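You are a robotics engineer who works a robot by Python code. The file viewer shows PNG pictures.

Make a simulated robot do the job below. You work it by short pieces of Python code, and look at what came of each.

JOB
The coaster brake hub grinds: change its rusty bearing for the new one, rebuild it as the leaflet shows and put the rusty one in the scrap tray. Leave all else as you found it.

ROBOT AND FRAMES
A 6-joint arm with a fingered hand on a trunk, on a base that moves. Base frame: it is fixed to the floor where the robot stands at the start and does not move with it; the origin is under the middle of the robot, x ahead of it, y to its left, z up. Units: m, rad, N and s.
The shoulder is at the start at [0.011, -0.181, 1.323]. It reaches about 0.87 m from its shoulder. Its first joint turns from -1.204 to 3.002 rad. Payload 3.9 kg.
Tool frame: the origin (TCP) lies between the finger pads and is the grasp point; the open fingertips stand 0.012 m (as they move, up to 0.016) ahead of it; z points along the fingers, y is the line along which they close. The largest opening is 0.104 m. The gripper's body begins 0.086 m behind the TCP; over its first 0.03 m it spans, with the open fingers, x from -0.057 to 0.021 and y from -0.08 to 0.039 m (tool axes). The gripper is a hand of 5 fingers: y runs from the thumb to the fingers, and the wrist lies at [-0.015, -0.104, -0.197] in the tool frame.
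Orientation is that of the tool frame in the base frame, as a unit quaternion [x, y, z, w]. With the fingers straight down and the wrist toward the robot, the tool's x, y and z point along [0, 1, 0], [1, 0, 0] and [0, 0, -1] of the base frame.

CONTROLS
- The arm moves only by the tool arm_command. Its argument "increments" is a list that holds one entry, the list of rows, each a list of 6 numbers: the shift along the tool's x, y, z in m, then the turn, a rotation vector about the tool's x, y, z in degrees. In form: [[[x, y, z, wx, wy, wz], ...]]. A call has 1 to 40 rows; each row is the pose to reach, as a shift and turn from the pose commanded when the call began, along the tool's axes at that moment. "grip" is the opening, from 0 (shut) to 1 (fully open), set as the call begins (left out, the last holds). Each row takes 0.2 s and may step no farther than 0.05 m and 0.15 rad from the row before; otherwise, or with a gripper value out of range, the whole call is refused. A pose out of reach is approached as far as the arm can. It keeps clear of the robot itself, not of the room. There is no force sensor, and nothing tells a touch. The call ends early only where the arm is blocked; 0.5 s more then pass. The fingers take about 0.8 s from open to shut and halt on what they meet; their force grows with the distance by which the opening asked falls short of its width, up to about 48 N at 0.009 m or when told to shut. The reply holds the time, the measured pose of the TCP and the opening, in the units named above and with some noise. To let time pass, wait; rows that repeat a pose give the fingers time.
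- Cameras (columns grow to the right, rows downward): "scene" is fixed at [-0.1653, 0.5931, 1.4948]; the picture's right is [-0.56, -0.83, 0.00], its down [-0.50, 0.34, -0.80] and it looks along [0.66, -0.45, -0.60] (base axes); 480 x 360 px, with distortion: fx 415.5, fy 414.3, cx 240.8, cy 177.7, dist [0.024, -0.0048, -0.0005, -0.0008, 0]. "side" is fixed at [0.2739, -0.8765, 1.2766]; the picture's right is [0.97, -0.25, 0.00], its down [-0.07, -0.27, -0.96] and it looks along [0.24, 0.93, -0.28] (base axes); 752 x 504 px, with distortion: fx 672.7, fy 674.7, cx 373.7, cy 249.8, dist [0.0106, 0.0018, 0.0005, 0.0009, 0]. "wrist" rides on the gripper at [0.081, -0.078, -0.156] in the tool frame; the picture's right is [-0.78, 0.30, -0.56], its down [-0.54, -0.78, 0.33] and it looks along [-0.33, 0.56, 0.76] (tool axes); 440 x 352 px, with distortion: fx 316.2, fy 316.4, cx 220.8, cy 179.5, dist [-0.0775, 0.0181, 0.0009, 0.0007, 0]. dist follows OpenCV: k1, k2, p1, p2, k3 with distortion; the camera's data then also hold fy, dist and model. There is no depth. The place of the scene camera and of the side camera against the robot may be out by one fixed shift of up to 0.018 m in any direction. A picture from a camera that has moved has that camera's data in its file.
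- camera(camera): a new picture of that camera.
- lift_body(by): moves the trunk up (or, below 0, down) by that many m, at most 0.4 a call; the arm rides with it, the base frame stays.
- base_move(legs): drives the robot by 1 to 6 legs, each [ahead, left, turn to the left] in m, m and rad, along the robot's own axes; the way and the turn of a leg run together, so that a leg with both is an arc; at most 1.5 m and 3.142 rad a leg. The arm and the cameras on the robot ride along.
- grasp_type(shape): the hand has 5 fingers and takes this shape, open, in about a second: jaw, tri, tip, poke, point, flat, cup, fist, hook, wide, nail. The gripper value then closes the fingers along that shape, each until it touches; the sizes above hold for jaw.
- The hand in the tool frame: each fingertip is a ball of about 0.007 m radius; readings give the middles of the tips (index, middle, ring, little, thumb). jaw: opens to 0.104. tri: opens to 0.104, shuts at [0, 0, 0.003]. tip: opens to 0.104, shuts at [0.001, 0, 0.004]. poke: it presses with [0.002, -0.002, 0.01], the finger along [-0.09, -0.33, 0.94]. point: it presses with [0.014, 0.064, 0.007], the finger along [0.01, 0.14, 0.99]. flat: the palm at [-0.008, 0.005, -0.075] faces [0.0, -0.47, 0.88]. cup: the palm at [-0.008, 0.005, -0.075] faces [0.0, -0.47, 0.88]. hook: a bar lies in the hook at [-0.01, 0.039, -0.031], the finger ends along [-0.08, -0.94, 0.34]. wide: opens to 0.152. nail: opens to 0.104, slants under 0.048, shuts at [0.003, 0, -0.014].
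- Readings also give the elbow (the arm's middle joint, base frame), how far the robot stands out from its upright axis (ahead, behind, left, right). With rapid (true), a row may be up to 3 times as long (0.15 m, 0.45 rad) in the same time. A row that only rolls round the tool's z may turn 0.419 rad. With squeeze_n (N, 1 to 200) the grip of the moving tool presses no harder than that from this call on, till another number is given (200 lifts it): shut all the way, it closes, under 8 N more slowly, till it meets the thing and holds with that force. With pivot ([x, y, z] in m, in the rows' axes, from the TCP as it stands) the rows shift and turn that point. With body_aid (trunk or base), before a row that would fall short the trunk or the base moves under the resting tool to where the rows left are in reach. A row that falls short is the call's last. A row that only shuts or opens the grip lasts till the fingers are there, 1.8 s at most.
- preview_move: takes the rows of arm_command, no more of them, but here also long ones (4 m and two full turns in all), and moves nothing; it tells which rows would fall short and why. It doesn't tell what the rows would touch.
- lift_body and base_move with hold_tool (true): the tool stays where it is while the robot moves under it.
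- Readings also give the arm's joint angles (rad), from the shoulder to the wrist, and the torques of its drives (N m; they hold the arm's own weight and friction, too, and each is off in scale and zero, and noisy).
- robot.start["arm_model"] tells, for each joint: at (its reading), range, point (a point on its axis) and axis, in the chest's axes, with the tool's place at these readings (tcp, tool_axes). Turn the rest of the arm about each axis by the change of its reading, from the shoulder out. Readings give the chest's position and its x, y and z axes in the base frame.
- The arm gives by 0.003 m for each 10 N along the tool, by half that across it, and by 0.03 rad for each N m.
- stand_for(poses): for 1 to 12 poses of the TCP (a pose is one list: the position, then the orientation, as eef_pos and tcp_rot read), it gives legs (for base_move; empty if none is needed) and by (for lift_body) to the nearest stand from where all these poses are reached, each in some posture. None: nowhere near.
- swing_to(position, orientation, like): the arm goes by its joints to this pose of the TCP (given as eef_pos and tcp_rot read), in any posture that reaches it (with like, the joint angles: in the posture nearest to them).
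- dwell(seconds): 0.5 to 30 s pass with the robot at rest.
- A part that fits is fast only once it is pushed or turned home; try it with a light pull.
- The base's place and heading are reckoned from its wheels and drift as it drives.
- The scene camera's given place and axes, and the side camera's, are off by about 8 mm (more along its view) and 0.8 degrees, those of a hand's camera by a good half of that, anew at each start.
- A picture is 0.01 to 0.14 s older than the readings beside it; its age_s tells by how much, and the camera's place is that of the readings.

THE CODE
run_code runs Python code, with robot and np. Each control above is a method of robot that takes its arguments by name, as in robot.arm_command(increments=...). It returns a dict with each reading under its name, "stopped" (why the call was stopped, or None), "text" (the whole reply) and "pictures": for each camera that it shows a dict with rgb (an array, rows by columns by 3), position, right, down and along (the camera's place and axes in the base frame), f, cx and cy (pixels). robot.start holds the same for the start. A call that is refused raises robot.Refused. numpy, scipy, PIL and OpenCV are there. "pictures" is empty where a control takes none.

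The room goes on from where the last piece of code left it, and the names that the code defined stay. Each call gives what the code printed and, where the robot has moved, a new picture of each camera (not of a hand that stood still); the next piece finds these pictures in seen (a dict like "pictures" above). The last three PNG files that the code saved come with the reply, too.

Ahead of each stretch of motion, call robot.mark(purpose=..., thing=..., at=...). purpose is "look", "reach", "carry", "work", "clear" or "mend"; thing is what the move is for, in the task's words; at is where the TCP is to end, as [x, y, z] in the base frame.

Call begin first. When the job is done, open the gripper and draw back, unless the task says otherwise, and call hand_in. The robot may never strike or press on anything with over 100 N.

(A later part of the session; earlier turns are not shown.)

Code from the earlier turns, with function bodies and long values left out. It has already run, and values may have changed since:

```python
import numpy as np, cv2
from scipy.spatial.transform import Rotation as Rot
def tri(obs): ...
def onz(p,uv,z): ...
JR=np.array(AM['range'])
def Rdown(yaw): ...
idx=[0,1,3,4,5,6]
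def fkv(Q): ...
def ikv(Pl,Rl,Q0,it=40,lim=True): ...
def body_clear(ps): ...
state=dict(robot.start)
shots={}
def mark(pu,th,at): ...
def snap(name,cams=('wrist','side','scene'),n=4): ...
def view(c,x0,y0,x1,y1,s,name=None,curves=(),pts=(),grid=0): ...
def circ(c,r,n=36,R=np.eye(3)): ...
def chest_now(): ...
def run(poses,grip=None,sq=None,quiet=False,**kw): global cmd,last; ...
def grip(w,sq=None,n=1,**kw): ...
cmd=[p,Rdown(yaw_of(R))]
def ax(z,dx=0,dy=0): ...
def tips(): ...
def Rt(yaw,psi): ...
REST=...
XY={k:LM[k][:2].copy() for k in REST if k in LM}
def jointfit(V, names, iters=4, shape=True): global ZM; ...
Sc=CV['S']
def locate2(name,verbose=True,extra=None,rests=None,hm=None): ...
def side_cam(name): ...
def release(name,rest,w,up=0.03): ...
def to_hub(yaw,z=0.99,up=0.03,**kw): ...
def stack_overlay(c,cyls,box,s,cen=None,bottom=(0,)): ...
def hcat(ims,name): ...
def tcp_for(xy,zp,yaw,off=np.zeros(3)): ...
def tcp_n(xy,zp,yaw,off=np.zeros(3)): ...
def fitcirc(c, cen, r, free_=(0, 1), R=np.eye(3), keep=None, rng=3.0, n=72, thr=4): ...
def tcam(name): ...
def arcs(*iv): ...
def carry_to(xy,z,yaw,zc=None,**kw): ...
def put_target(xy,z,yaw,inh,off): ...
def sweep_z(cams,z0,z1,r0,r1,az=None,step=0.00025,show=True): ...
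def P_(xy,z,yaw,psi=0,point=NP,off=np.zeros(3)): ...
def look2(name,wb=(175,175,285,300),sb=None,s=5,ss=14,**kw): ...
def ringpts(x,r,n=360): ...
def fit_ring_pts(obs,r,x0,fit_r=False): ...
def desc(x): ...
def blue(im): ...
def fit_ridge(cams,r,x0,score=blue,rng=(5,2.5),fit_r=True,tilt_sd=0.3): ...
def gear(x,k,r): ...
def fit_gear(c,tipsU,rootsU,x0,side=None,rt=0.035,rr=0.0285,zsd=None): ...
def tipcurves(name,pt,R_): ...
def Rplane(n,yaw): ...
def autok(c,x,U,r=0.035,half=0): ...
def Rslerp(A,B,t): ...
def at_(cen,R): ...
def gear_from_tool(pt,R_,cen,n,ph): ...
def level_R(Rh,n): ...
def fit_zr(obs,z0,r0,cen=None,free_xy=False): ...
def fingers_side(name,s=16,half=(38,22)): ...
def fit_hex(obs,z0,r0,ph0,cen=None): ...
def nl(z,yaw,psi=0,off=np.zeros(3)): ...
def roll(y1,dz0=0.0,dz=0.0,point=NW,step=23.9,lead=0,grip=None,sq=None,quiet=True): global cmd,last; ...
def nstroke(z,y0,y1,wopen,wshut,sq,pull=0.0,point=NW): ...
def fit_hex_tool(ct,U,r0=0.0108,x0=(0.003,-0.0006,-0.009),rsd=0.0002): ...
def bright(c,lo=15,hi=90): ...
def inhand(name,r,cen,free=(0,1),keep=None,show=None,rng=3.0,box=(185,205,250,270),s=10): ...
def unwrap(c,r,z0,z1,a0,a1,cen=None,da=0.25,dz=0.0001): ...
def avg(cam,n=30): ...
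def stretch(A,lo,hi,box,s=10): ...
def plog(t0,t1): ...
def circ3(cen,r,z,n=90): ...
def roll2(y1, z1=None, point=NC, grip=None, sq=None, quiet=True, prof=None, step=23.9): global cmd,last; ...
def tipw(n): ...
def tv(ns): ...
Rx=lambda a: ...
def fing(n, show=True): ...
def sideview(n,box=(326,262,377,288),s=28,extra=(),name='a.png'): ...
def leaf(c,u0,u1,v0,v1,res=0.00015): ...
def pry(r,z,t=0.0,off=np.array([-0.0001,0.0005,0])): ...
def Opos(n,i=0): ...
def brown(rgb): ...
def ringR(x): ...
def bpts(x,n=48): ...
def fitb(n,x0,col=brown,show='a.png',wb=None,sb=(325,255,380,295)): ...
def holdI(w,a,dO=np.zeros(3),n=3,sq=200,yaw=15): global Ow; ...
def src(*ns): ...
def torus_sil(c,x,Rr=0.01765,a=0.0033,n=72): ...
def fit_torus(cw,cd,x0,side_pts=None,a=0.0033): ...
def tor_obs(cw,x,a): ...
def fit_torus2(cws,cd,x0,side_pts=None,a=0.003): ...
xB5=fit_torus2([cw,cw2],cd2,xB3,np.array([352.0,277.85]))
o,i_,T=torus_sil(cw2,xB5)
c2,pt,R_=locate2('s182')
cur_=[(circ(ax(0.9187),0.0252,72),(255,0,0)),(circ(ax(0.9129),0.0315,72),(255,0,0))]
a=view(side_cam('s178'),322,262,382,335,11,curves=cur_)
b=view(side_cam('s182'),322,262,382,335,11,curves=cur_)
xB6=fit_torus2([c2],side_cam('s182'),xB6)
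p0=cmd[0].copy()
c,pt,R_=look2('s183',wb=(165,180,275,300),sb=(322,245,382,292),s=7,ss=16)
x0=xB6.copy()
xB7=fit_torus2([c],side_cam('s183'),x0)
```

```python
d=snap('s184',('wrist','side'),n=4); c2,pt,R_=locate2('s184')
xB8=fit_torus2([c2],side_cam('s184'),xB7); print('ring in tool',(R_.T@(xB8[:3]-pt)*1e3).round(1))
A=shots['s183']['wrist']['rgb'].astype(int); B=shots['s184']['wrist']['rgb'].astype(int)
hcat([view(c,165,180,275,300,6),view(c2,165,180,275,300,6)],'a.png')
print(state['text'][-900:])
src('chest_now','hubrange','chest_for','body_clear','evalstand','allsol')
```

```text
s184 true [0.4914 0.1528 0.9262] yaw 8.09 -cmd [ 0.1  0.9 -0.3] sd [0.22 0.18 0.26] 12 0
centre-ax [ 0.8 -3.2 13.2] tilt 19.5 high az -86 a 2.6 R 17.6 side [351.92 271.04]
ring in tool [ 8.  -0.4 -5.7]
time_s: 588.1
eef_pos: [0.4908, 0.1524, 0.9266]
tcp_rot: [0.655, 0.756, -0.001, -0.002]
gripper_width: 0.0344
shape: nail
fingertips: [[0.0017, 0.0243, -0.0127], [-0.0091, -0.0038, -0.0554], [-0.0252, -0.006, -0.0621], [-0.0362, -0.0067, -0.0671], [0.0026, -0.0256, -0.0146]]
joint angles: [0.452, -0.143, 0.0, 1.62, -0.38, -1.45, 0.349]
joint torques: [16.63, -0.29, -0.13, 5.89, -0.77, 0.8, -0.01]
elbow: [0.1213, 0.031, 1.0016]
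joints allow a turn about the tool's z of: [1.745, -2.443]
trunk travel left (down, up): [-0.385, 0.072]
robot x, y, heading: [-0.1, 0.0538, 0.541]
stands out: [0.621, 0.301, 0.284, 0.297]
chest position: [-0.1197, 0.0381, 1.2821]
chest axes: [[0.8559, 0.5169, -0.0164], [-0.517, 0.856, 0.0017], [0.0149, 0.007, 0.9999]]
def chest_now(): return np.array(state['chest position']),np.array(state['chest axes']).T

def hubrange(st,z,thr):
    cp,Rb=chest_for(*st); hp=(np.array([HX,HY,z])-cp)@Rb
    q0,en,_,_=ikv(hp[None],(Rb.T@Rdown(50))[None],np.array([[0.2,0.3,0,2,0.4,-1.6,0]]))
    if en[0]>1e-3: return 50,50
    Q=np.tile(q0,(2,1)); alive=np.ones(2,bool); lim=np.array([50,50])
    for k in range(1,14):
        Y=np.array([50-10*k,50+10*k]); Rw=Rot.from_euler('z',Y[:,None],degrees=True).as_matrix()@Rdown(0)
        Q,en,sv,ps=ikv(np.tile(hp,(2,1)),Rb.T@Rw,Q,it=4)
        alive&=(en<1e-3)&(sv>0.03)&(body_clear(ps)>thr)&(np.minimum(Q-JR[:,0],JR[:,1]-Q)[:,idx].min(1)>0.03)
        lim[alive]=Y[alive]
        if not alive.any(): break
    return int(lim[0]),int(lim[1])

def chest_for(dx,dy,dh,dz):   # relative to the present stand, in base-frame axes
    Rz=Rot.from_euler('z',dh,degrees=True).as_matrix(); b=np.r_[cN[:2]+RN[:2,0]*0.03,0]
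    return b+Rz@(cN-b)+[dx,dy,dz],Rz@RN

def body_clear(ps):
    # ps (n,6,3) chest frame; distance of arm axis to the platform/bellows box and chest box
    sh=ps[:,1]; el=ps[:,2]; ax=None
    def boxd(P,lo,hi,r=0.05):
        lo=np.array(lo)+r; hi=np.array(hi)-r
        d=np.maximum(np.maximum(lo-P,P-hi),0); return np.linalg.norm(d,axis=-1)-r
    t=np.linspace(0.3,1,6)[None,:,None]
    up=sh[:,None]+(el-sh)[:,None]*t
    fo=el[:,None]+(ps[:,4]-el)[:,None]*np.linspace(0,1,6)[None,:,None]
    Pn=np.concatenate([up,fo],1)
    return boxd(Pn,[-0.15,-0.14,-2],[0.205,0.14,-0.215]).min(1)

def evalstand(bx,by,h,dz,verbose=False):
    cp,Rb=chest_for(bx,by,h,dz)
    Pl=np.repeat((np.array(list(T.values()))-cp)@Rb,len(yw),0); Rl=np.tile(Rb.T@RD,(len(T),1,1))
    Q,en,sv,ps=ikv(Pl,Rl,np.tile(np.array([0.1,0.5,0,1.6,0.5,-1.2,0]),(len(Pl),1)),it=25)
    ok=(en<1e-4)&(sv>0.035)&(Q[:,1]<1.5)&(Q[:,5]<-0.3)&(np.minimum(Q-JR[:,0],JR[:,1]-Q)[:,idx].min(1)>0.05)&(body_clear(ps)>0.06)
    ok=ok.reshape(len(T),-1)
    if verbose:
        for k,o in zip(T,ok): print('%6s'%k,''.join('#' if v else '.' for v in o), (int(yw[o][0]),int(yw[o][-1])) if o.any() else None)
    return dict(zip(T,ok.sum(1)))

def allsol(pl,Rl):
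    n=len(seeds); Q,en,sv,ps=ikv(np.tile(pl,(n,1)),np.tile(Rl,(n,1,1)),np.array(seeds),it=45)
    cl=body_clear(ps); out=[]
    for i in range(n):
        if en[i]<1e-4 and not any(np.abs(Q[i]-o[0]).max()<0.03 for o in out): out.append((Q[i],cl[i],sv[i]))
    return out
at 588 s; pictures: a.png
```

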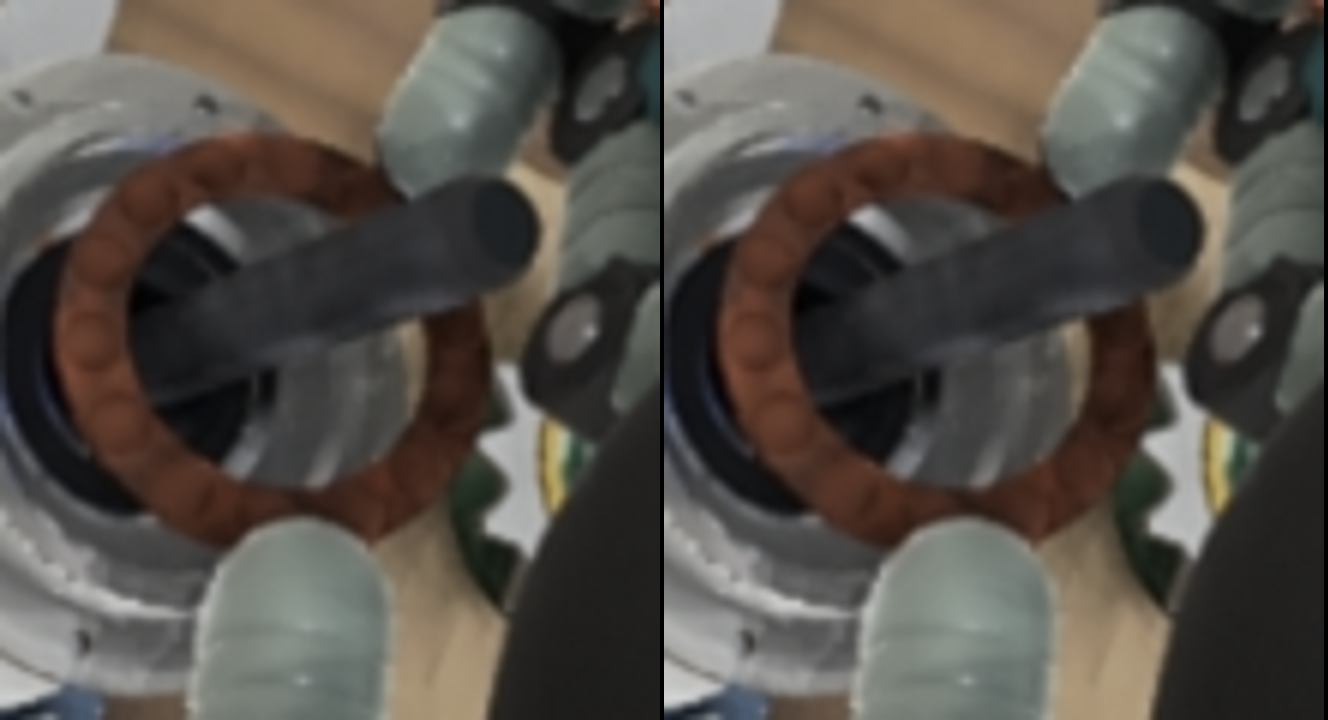

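```python
cd=side_cam('s184'); view(cd,445,300,580,380,9,'a.png',grid=10)
view(c2,220,65,320,180,8,'b.png',grid=10)
cN,RN=chest_now(); qn=np.array(state['joint angles'])
print(JR, idx)
print(cN+RN@np.array(robot.start['arm_model']['joints'][1]['point']) if 'joints' in robot.start['arm_model'] else robot.start['arm_model'].keys())
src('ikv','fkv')
print(XY,REST)
```

```text
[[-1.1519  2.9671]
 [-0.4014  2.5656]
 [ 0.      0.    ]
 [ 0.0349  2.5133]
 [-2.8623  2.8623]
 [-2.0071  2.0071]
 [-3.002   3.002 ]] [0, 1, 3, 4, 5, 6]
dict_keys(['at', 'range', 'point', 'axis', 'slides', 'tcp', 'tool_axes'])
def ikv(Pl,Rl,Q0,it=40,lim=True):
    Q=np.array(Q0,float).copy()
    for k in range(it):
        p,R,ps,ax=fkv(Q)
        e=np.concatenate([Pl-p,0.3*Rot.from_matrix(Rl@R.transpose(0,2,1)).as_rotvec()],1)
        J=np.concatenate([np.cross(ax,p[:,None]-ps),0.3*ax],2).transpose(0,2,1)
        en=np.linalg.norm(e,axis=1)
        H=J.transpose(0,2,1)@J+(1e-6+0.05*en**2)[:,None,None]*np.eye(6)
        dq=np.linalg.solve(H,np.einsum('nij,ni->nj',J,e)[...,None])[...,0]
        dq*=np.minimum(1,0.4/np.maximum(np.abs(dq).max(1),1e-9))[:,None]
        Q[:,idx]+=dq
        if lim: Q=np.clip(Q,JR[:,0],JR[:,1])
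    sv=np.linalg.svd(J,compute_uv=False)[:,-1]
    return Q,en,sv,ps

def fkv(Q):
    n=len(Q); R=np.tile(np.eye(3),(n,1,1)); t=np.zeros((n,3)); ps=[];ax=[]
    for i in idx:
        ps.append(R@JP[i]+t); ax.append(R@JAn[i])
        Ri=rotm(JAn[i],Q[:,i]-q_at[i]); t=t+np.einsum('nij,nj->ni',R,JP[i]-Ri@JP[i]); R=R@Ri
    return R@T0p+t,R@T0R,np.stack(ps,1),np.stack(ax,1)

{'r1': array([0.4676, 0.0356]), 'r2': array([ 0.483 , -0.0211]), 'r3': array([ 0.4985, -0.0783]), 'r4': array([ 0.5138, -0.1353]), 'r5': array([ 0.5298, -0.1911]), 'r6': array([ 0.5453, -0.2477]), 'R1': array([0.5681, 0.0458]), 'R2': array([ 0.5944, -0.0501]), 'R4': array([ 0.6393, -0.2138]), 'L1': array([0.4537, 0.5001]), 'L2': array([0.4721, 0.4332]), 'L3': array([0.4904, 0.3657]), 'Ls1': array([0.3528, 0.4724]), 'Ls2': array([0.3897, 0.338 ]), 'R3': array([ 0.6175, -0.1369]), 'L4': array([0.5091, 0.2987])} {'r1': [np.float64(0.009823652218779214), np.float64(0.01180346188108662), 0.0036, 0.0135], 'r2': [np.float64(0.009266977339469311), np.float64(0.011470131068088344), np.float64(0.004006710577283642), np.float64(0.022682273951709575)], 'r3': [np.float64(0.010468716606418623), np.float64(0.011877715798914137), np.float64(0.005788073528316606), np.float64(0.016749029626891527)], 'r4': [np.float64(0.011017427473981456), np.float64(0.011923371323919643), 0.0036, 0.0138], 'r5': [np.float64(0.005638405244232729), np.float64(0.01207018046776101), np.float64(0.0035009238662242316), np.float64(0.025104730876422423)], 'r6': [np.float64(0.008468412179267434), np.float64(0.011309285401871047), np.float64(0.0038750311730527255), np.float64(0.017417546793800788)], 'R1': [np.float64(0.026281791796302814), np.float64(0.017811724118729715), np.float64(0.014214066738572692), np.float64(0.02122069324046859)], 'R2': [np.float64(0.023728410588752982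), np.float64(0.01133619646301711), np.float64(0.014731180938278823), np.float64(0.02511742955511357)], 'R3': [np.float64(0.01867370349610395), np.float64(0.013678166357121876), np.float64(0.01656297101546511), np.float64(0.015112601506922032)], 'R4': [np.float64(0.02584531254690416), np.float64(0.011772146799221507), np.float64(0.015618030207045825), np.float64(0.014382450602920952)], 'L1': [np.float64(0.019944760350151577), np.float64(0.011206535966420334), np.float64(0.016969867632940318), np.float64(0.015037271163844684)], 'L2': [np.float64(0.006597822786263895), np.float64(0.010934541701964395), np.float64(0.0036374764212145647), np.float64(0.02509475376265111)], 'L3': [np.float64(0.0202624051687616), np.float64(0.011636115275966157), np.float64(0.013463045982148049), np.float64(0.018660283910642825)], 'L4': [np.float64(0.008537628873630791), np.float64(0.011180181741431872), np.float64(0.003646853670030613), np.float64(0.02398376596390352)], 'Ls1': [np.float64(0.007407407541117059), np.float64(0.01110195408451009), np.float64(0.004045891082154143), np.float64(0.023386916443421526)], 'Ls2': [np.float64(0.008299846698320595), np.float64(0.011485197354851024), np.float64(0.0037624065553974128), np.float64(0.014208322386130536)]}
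at 588 s; pictures: a.png, b.png
```

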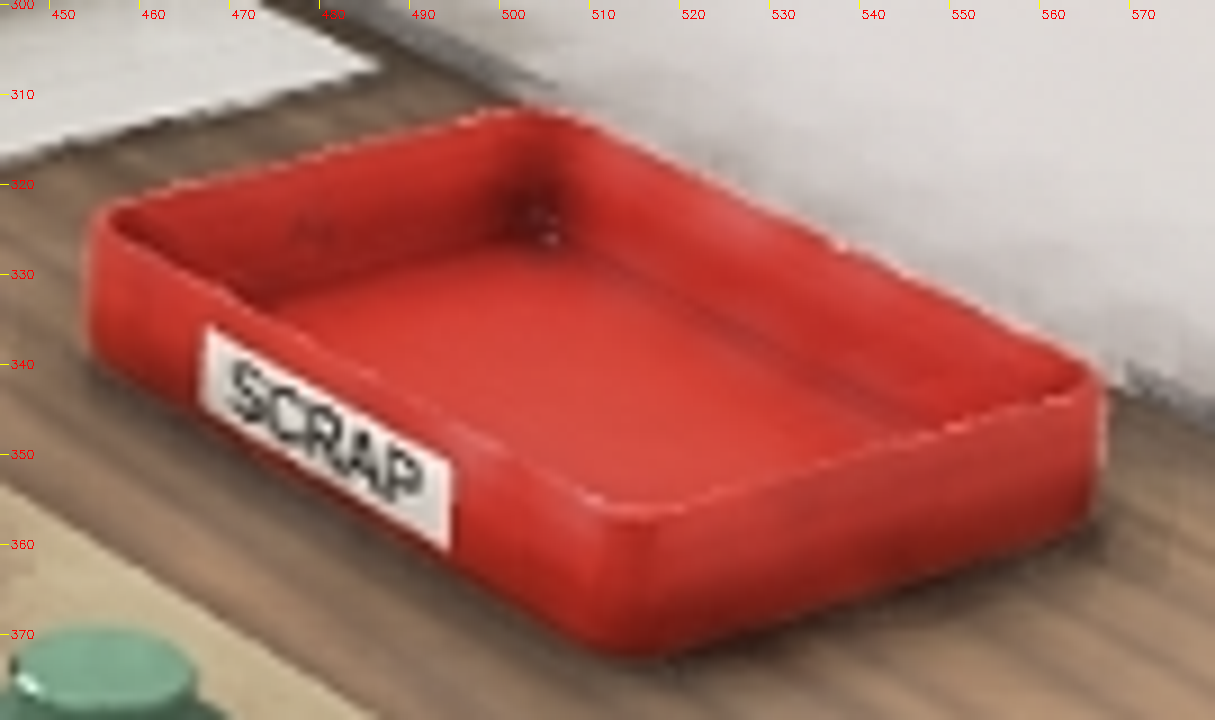

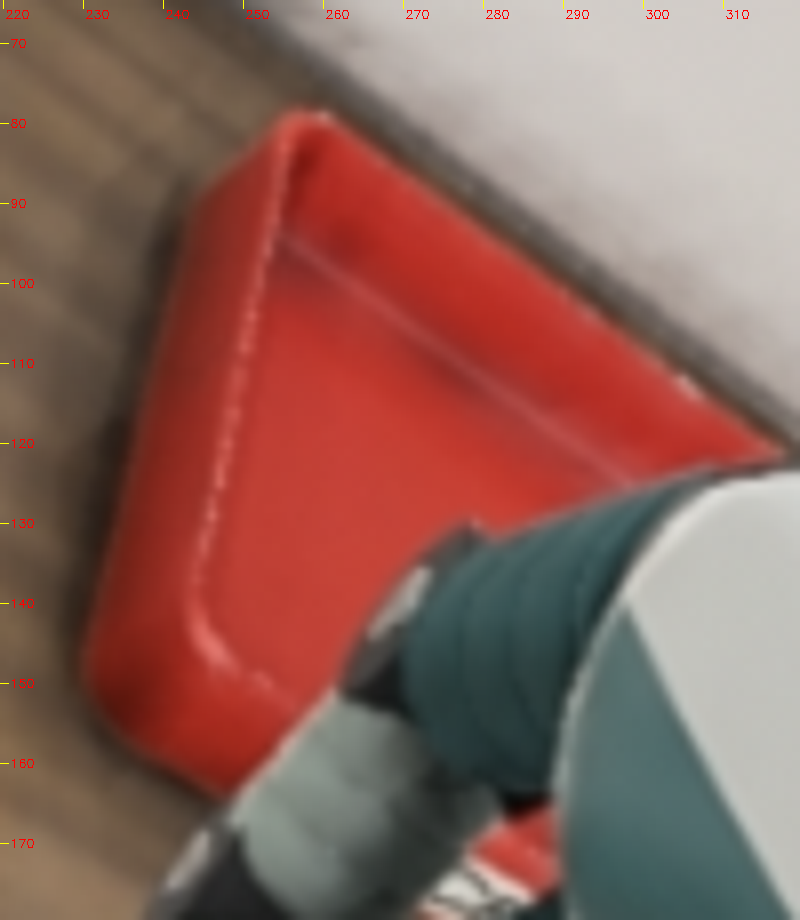

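```python
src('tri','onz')
print(tri([(cd,(452,323)),(c2,(243,145.5))]), tri([(cd,(504,310)),(c2,(256,76.5))]))
for z in (0.833,0.836):
    print(z,[onz(cd,u,z).round(3) for u in ((452,323),(504,310),(570,341.5),(512,357.5))])
print('bottom',[onz(cd,u,0.806).round(3) for u in ((452,339),(512,374))], 'floor corner',onz(cd,(504,326),0.809))
print('wall',[onz(cd,u,0.806).round(3) for u in ((486,303),(575,346))])
```

```text
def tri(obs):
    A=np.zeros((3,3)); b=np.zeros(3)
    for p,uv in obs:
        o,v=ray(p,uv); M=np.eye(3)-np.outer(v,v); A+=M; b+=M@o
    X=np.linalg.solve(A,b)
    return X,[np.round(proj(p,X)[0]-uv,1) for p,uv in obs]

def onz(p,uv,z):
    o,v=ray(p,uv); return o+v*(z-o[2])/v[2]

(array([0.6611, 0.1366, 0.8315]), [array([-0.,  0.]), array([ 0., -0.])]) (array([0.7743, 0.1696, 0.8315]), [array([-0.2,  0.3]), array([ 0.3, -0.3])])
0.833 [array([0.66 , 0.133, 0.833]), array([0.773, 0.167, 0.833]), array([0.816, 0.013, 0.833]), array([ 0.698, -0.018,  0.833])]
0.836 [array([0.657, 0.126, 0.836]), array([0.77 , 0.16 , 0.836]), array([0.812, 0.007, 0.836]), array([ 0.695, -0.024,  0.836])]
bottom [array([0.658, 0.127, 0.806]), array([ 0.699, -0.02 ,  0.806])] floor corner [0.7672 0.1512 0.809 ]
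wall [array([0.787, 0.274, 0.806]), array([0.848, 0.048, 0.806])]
at 588 s; pictures: none, as the robot has not moved
```

```python
TRC=np.array([0.738,0.077]); tu=np.array([np.cos(np.radians(15.3)),np.sin(np.radians(15.3))]); tvv=np.array([-tu[1],tu[0]])
print('shoulder',cN+RN@fkv(qn[None])[2][0,1])
import itertools
for dz in (0,-0.04,-0.08,-0.12):
    cand=[(u_,v_,yaw,psi,a) for u_ in (-0.02,-0.01,0.0) for v_ in (-0.03,0,0.02) for yaw in (0,15,30,45,60) for psi in (0,10,20) for a in (0,10,20)]
    Rs=np.array([Rt(y,p)@Rx(-a) for _,_,y,p,a in cand]); Ps=np.array([np.r_[TRC+tu*u_+tvv*v_,0.818] for u_,v_,*_ in cand])
    Q,en,sv,ps=ikv((Ps-cN-[0,0,dz])@RN,RN.T@Rs,np.tile(qn,(len(cand),1)),it=40)
    okk=(en<1e-3)&(sv>0.02)&(body_clear(ps)>0)
    print(dz,okk.sum(),[(cand[i],round(Q[i,3],2)) for i in np.where(okk)[0] if cand[i][4]==0 and cand[i][3]<=10][:14])
print((Rt(15,0)@Rx(-10))[:,2])
```

```text
shoulder [ 0.0046 -0.0923  1.283 ]
0 0 []
-0.04 14 []
-0.08 76 []
-0.12 122 []
[ 0.1677  0.0449 -0.9848]
at 588 s; pictures: none, as the robot has not moved
```

```python
for dz in (-0.04,-0.08,-0.12,-0.16):
    Q,en,sv,ps=ikv((Ps-cN-[0,0,dz])@RN,RN.T@Rs,np.tile(qn,(len(cand),1)),it=40)
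    okk=(en<1e-3)&(sv>0.02)&(body_clear(ps)>0)
    L=[(cand[i],round(Q[i,3],2)) for i in np.where(okk)[0]]
    print(dz,len(L),sorted(L,key=lambda k:(k[0][4],k[0][3]))[:10])
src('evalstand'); print(T.keys() if isinstance(T,dict) else type(T))
# bench edge
sc=Sc if isinstance(Sc,dict) else None
print([onz(cd,u,0.806).round(3) for u in ((212,281),(300,365),(420,490))])
print([onz(cd,u,0.806).round(3) for u in ((160,259),(80,366),(228,335))])
```

```text
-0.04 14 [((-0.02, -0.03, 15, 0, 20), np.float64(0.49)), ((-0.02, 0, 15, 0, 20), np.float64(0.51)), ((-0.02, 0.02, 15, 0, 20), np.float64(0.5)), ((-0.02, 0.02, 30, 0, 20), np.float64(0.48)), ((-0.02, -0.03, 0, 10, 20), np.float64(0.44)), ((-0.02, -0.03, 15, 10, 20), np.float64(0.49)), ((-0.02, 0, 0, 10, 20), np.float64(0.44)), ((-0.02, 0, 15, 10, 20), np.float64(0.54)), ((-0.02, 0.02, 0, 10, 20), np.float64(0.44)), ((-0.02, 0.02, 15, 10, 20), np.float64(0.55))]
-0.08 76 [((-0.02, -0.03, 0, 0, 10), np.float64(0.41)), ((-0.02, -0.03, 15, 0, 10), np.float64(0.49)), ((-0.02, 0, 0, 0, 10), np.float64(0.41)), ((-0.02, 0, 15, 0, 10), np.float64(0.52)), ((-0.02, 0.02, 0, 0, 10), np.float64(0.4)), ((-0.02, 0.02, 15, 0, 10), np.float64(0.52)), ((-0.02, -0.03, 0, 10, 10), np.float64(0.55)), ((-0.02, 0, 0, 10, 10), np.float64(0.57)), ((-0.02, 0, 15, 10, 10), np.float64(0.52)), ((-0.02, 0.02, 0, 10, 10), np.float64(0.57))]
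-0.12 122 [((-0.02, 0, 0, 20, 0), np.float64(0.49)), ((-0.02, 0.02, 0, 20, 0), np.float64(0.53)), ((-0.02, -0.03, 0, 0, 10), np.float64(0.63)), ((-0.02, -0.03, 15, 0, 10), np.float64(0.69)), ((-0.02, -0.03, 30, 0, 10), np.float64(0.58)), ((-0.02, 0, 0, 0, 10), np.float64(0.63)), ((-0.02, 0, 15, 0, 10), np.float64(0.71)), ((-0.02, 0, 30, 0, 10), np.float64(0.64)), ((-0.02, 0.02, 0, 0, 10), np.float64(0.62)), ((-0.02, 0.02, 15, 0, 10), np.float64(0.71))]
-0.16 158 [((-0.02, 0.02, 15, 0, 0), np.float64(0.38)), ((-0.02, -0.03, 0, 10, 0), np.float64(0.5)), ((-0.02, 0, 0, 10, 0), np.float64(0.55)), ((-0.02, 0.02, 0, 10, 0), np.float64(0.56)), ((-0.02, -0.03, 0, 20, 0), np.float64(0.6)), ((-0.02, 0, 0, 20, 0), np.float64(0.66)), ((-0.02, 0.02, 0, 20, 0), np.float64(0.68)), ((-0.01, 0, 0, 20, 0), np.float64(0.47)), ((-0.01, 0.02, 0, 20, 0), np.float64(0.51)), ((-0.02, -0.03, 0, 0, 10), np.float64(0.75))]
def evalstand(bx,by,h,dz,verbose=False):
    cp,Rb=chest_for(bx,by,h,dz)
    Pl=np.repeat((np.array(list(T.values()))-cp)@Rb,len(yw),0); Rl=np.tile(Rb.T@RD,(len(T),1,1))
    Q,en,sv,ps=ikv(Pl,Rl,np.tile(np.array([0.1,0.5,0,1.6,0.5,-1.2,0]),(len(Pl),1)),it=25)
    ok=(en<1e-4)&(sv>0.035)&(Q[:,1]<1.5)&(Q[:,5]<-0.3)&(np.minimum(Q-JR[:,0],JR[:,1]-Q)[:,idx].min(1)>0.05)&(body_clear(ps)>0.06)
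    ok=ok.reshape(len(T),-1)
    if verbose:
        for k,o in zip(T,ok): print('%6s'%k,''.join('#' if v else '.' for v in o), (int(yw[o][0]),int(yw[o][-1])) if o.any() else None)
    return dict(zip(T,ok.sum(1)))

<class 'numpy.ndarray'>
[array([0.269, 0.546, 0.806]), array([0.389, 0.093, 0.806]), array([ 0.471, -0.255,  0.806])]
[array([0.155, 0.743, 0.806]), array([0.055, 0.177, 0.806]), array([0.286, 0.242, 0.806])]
at 588 s; pictures: none, as the robot has not moved
```

```python
p0=cmd[0].copy()
mark('carry','rusty bearing',[0.745,0.08,0.82])
run([(p0+[0,0.001*min(1,z/0.02),z],cmd[1]) for z in (0.006,0.016,0.028,0.040,0.050,0.057)])
c,pt,R_=look2('s185',wb=(165,180,275,300),s=7,ss=16); tips()
x0=xB8.copy(); x0[2]+=0.057
xB9=fit_torus2([c],side_cam('s185'),x0); print('ring in tool',(R_.T@(xB9[:3]-pt)*1e3).round(1))
```

```text
t589.8 [0.4913 0.1535 0.9841] yaw 8.1 err [-0.1  0.6  0.5] [0.11 0.07 0.08] w34.4 I [  1.7  24.3 -12.7] T [  2.6 -25.6 -14.6] 
s185 true [0.4918 0.153  0.9832] yaw 8.08 -cmd [ 0.4  0.1 -0.3] sd [0.29 0.24 0.29] 17 0
tips [[1.7, 24.3, -12.7], [-9.3, -3.6, -53.7], [2.6, -25.6, -14.6]] tau [18.81, -0.45, -0.06, 5.7, -0.7, 0.82, -0.02]
centre-ax [ 0.9 -2.9 70.7] tilt 17.5 high az -90 a 2.6 R 17.7 side [351.71 237.39]
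ring in tool [ 8.2 -0.6 -6.2]
at 590 s; pictures: scene, wrist, side, s185.png
```

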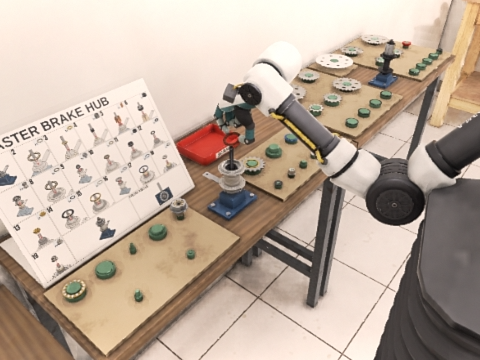

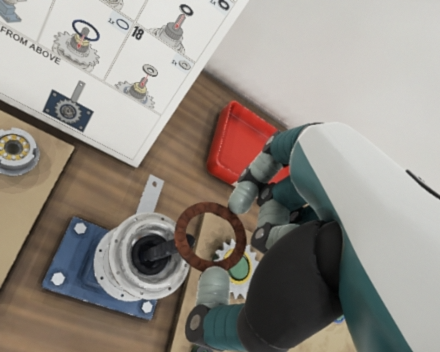

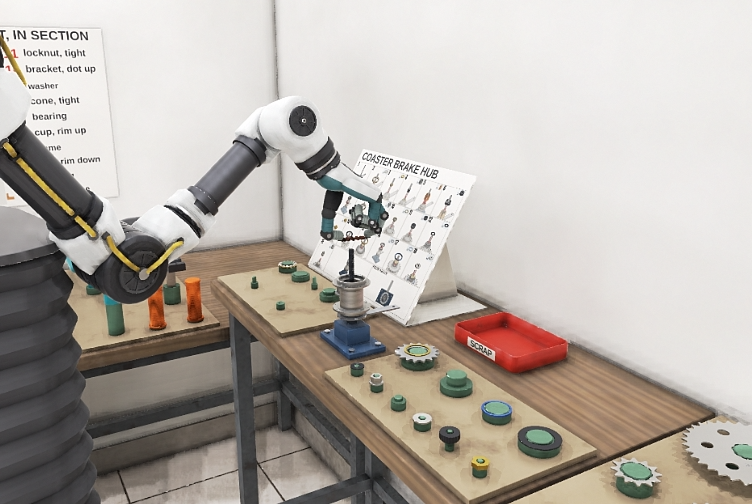

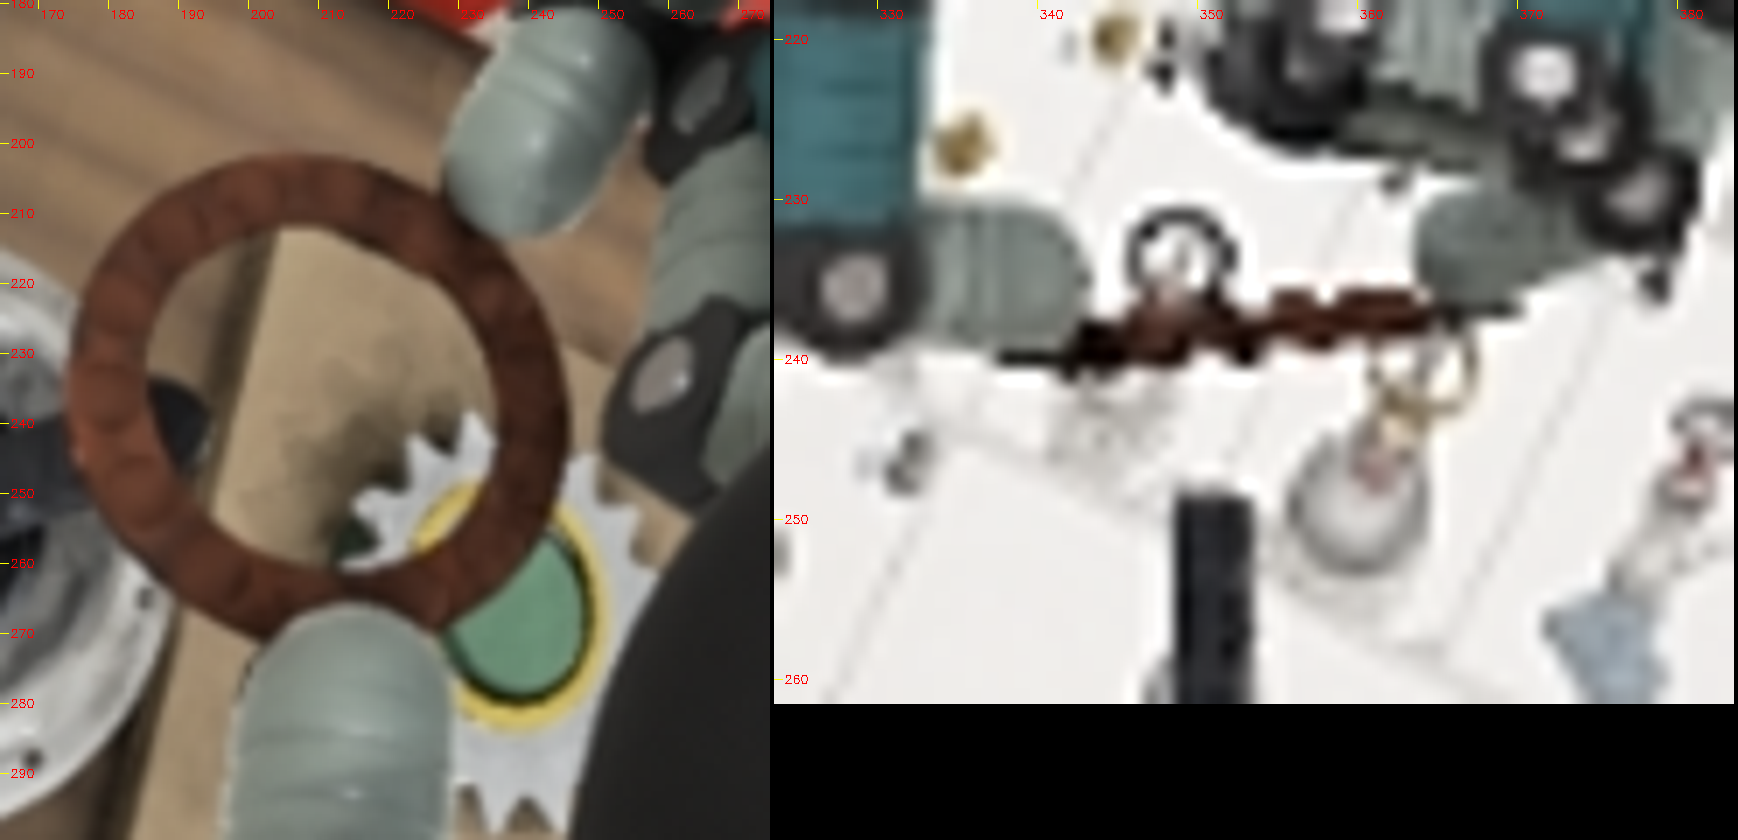

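```python
cN,RN=chest_now(); qn=np.array(state['joint angles']); b0=np.array(state['robot x, y, heading'])
print(type(Sc))
sc=dict(Sc); sc['rgb']=seen['scene']['rgb']
view(sc,0,240,160,360,6,'a.png',grid=10)
view(side_cam('s185'),60,230,330,400,4,'b.png',grid=10)
def chest_at(x,y,h,dz=0):
    Rz=Rot.from_euler('z',np.radians(h)-b0[2]).as_matrix(); b=np.r_[b0[:2],0]
    return np.r_[x,y,dz]+Rz@(cN-b),Rz@RN
NEWB=np.array([0.4363,0.5668])
TG={'tray':np.r_[TRC+tu*0.005,0.818],'new':np.r_[NEWB,0.817],'newUp':np.r_[NEWB,0.86],'hub':ax(0.912),'hubUp':ax(0.995),'L4':np.array([0.5108,0.2969,0.842])}
ys=np.arange(-20,121,10)
def reach(x,y,h,dz=0):
    cp,Rb=chest_at(x,y,h,dz); out={}
    for k,p in TG.items():
        Rs=np.array([Rdown(a) for a in ys])
        Q,en,sv,ps=ikv(np.tile((p-cp)@Rb,(len(ys),1)),Rb.T@Rs,np.tile([0.5,0.2,0,1.4,0,-1.3,0],(len(ys),1)),it=40)
        out[k]=(en<1e-3)&(sv>0.035)&(body_clear(ps)>0.03)&(np.minimum(Q-JR[:,0],JR[:,1]-Q)[:,idx].min(1)>0.05)
    return out
for st in [(-0.1,0.054,65,0),(-0.1,0.054,75,0),(-0.07,0.08,60,0),(-0.07,0.08,70,0),(-0.08,0.10,65,0),(-0.05,0.12,55,0),(-0.05,0.12,65,0),(-0.06,0.15,60,0)]:
    o=reach(*st); print(st,{k:(int(ys[v][0]),int(ys[v][-1])) if v.any() else None for k,v in o.items()})
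```

```text
<class 'dict'>
(-0.1, 0.054, 65, 0) {'tray': None, 'new': None, 'newUp': (30, 70), 'hub': (-20, -10), 'hubUp': None, 'L4': (-20, 120)}
(-0.1, 0.054, 75, 0) {'tray': (-10, 0), 'new': (20, 80), 'newUp': (10, 100), 'hub': None, 'hubUp': None, 'L4': (-20, 120)}
(-0.07, 0.08, 60, 0) {'tray': (-20, 30), 'new': (30, 80), 'newUp': (10, 90), 'hub': (-20, 0), 'hubUp': None, 'L4': (-20, 120)}
(-0.07, 0.08, 70, 0) {'tray': (-20, 30), 'new': (0, 100), 'newUp': (-10, 110), 'hub': None, 'hubUp': None, 'L4': (-20, 120)}
(-0.08, 0.1, 65, 0) {'tray': (-20, 20), 'new': (10, 100), 'newUp': (-10, 110), 'hub': None, 'hubUp': None, 'L4': (-20, 120)}
(-0.05, 0.12, 55, 0) {'tray': (-20, 40), 'new': (10, 100), 'newUp': (-10, 110), 'hub': (-20, 0), 'hubUp': None, 'L4': (-20, 120)}
(-0.05, 0.12, 65, 0) {'tray': (-20, 40), 'new': (-10, 120), 'newUp': (-20, 120), 'hub': None, 'hubUp': None, 'L4': (-20, 120)}
(-0.06, 0.15, 60, 0) {'tray': (-20, 30), 'new': (-20, 120), 'newUp': (-20, 120), 'hub': None, 'hubUp': None, 'L4': (-20, 120)}
at 590 s; pictures: a.png, b.png
```

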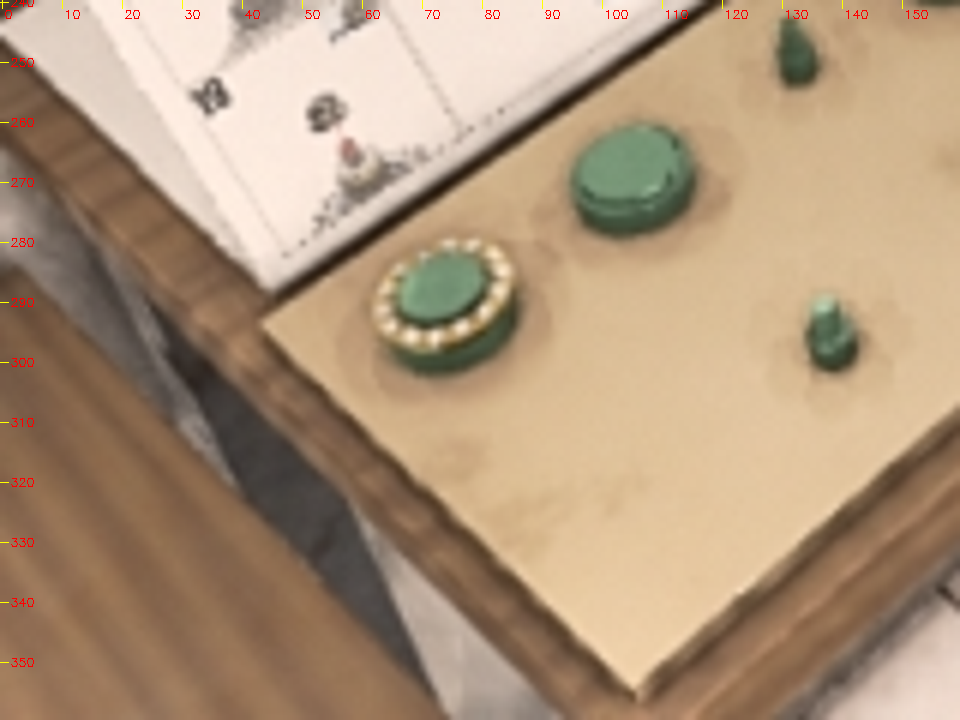

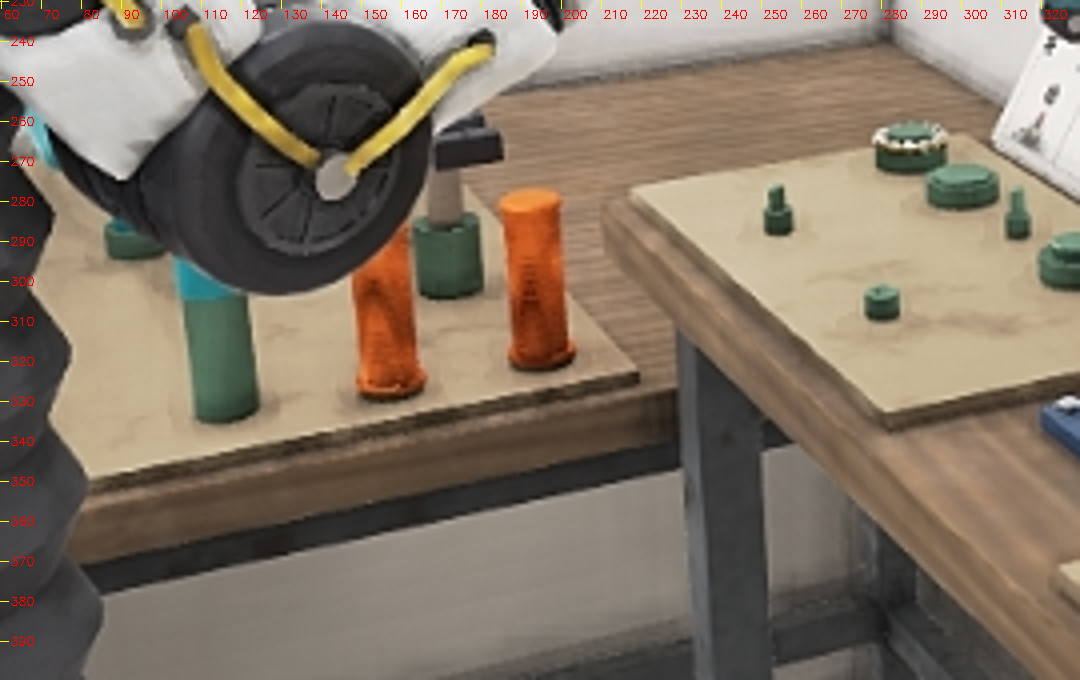

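```python
def why(st,p,yaw):
    cp,Rb=chest_at(*st); Q,en,sv,ps=ikv(((p-cp)@Rb)[None],(Rb.T@Rdown(yaw))[None],np.array([[0.5,0.2,0,1.4,0,-1.3,0]]),it=60)
    return Q[0].round(2),round(en[0],4),round(sv[0],3),body_clear(ps).round(3)
for yaw in (0,20,40,60): print(why((-0.07,0.08,60,0),ax(0.99),yaw), why((-0.07,0.08,60,0),ax(0.912),yaw))
print(why((-0.1,0.054,31,0),ax(0.99),20))
res=[]
for x in (-0.16,-0.12,-0.08,-0.04):
  for y in (0.05,0.10,0.15,0.20,0.25):
    for h in (20,35,50,65):
      for dz in (0,):
        o=reach(x,y,h,dz); s={k:int(v.sum()) for k,v in o.items()}
        if s['new']>=2 and (s['hubUp']>=2 or s['tray']>=2): print((x,y,h,dz),{k:(int(ys[v][0]),int(ys[v][-1])) if v.any() else None for k,v in o.items() if k!='newUp'})
```

```text
(array([-0.27,  1.17,  0.  ,  2.32,  0.46, -1.7 ,  1.66]), np.float64(0.0249), np.float64(0.021), array([0.215])) (array([-0.22,  0.74,  0.  ,  2.13,  0.1 , -1.63,  1.35]), np.float64(0.0), np.float64(0.051), array([0.194]))
(array([-0.37,  1.32,  0.  ,  2.35,  0.6 , -1.42,  1.5 ]), np.float64(0.0615), np.float64(0.024), array([0.215])) (array([-0.36,  0.93,  0.  ,  2.18,  0.29, -1.33,  1.21]), np.float64(0.0032), np.float64(0.0), array([0.25]))
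(array([-0.44,  1.47,  0.  ,  2.31,  0.71, -1.07,  1.21]), np.float64(0.0994), np.float64(0.021), array([0.229])) (array([-0.7 ,  1.45,  0.  ,  2.16,  0.41, -0.76,  1.36]), np.float64(0.0703), np.float64(0.028), array([0.231]))
(array([-0.41,  1.55,  0.  ,  2.21,  1.02, -0.8 ,  0.72]), np.float64(0.1169), np.float64(0.027), array([0.237])) (array([-0.7 ,  1.52,  0.  ,  2.1 ,  0.73, -0.47,  0.85]), np.float64(0.0881), np.float64(0.036), array([0.234]))
(array([ 0.55, -0.11,  0.  ,  1.72, -0.23, -1.61,  0.14]), np.float64(0.0), np.float64(0.134), array([0.036]))
(-0.16, 0.2, 50, 0) {'tray': None, 'new': (10, 80), 'hub': (-20, 120), 'hubUp': (110, 120), 'L4': (-20, 110)}
(-0.16, 0.25, 35, 0) {'tray': None, 'new': (20, 60), 'hub': (-20, 120), 'hubUp': (-20, 110), 'L4': (-20, 90)}
(-0.12, 0.15, 50, 0) {'tray': None, 'new': (20, 70), 'hub': (-20, 120), 'hubUp': (-20, 120), 'L4': (-20, 120)}
(-0.12, 0.2, 35, 0) {'tray': None, 'new': (30, 60), 'hub': (-20, 120), 'hubUp': (-20, 110), 'L4': (-20, 110)}
(-0.12, 0.25, 35, 0) {'tray': None, 'new': (10, 90), 'hub': (-20, 120), 'hubUp': (-20, 110), 'L4': (-20, 110)}
(-0.08, 0.05, 65, 0) {'tray': (-20, 30), 'new': (50, 60), 'hub': (-20, 0), 'hubUp': None, 'L4': (-20, 120)}
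(-0.08, 0.1, 65, 0) {'tray': (-20, 20), 'new': (10, 100), 'hub': None, 'hubUp': None, 'L4': (-20, 120)}
(-0.08, 0.15, 50, 0) {'tray': (-10, 0), 'new': (10, 90), 'hub': (-20, 120), 'hubUp': (-10, -10), 'L4': (-20, 120)}
(-0.08, 0.15, 65, 0) {'tray': (-20, 20), 'new': (-20, 120), 'hub': None, 'hubUp': None, 'L4': (-20, 120)}
(-0.08, 0.2, 35, 0) {'tray': None, 'new': (60, 80), 'hub': (-20, 120), 'hubUp': (-20, 120), 'L4': (10, 120)}
(-0.08, 0.2, 50, 0) {'tray': (-10, 0), 'new': (-20, 110), 'hub': (-20, -20), 'hubUp': None, 'L4': (-20, 120)}
(-0.08, 0.2, 65, 0) {'tray': (-20, 0), 'new': (-20, 120), 'hub': None, 'hubUp': None, 'L4': (-20, 120)}
(-0.08, 0.25, 35, 0) {'tray': None, 'new': (70, 100), 'hub': (-20, 120), 'hubUp': (-20, 120), 'L4': (-20, 120)}
(-0.08, 0.25, 65, 0) {'tray': (-20, -10), 'new': (-20, 120), 'hub': None, 'hubUp': None, 'L4': (-20, -10)}
(-0.04, 0.05, 65, 0) {'tray': (-20, 50), 'new': (30, 90), 'hub': (-20, 0), 'hubUp': None, 'L4': (-20, 120)}
(-0.04, 0.1, 50, 0) {'tray': (-20, 40), 'new': (30, 80), 'hub': (-20, 120), 'hubUp': (0, 120), 'L4': (10, 120)}
(-0.04, 0.1, 65, 0) {'tray': (-20, 50), 'new': (0, 110), 'hub': None, 'hubUp': None, 'L4': (-20, 120)}
(-0.04, 0.15, 50, 0) {'tray': (-20, 40), 'new': (0, 110), 'hub': (-20, 120), 'hubUp': None, 'L4': (-20, 120)}
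(-0.04, 0.15, 65, 0) {'tray': (-20, 40), 'new': (-20, 120), 'hub': None, 'hubUp': None, 'L4': (-20, 120)}
(-0.04, 0.2, 35, 0) {'tray': (-20, 20), 'new': (80, 100), 'hub': (-20, 120), 'hubUp': (-20, 120), 'L4': (30, 120)}
(-0.04, 0.2, 50, 0) {'tray': (-20, 40), 'new': (-20, 120), 'hub': (-20, -20), 'hubUp': None, 'L4': (-20, 120)}
(-0.04, 0.25, 35, 0) {'tray': (-20, 10), 'new': (100, 120), 'hub': (-20, 120), 'hubUp': (-10, 120), 'L4': (0, 120)}
(-0.04, 0.25, 50, 0) {'tray': (-20, 30), 'new': (80, 120), 'hub': None, 'hubUp': None, 'L4': (-20, 120)}
at 590 s; pictures: none, as the robot has not moved
```

```python
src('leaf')
TG={'tray':np.r_[TRC+tu*0.005,0.818],'new':np.r_[NEWB,0.817],'hub':ax(0.912),'cone':ax(0.94),'nut':ax(0.965),'hubUp':ax(0.995),'L4':np.array([0.5108,0.2969,0.842]),
    'r1':np.r_[XY['r1'],0.815],'r6':np.r_[XY['r6'],0.819],'R4':np.r_[XY['R4'],0.817],'R4u':np.r_[XY['R4'],0.87],'R1':np.r_[XY['R1'],0.825],'r1u':np.r_[XY['r1']+[0.02,0.05],0.99]}
ys=np.arange(-20,131,10)
def rng_(v):
    if not v.any(): return '-'
    return ''.join('#' if k else '.' for k in v)
for st in [(-0.1,0.054,31,0),(-0.05,0.12,48,0),(-0.04,0.13,45,0),(-0.04,0.16,42,0),(-0.03,0.12,46,0),(-0.05,0.12,48,0.05),(-0.03,0.14,46,0.04)]:
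    o=reach(*st); print(st); 
    for k,v in o.items(): print('   %6s'%k,rng_(v))
```

```text
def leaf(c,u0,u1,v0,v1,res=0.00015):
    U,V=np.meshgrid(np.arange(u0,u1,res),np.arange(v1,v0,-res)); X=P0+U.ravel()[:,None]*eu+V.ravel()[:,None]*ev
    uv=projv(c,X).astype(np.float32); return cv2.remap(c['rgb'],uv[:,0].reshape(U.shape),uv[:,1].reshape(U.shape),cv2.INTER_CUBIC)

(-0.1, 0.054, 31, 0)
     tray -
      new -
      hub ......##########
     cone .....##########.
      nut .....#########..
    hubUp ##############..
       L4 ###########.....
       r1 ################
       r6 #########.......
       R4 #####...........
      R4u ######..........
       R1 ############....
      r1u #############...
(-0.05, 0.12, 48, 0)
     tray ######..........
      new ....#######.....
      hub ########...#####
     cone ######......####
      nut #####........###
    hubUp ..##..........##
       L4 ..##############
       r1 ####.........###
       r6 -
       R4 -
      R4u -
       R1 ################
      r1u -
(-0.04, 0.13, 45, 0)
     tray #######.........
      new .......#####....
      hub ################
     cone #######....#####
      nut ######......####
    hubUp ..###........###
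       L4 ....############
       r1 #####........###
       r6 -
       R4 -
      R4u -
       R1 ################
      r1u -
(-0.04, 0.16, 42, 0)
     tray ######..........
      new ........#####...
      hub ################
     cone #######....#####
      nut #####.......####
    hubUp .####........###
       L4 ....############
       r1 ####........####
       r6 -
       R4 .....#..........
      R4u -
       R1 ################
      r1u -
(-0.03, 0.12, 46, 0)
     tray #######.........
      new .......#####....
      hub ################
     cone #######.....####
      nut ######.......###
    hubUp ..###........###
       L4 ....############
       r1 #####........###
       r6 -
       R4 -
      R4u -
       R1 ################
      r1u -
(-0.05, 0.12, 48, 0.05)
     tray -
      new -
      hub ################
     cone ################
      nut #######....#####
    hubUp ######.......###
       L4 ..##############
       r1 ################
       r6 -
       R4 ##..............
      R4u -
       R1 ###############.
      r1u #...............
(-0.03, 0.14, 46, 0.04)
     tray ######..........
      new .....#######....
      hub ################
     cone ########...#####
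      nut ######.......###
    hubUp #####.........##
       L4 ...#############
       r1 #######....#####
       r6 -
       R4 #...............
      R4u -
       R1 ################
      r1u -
at 590 s; pictures: none, as the robot has not moved
```

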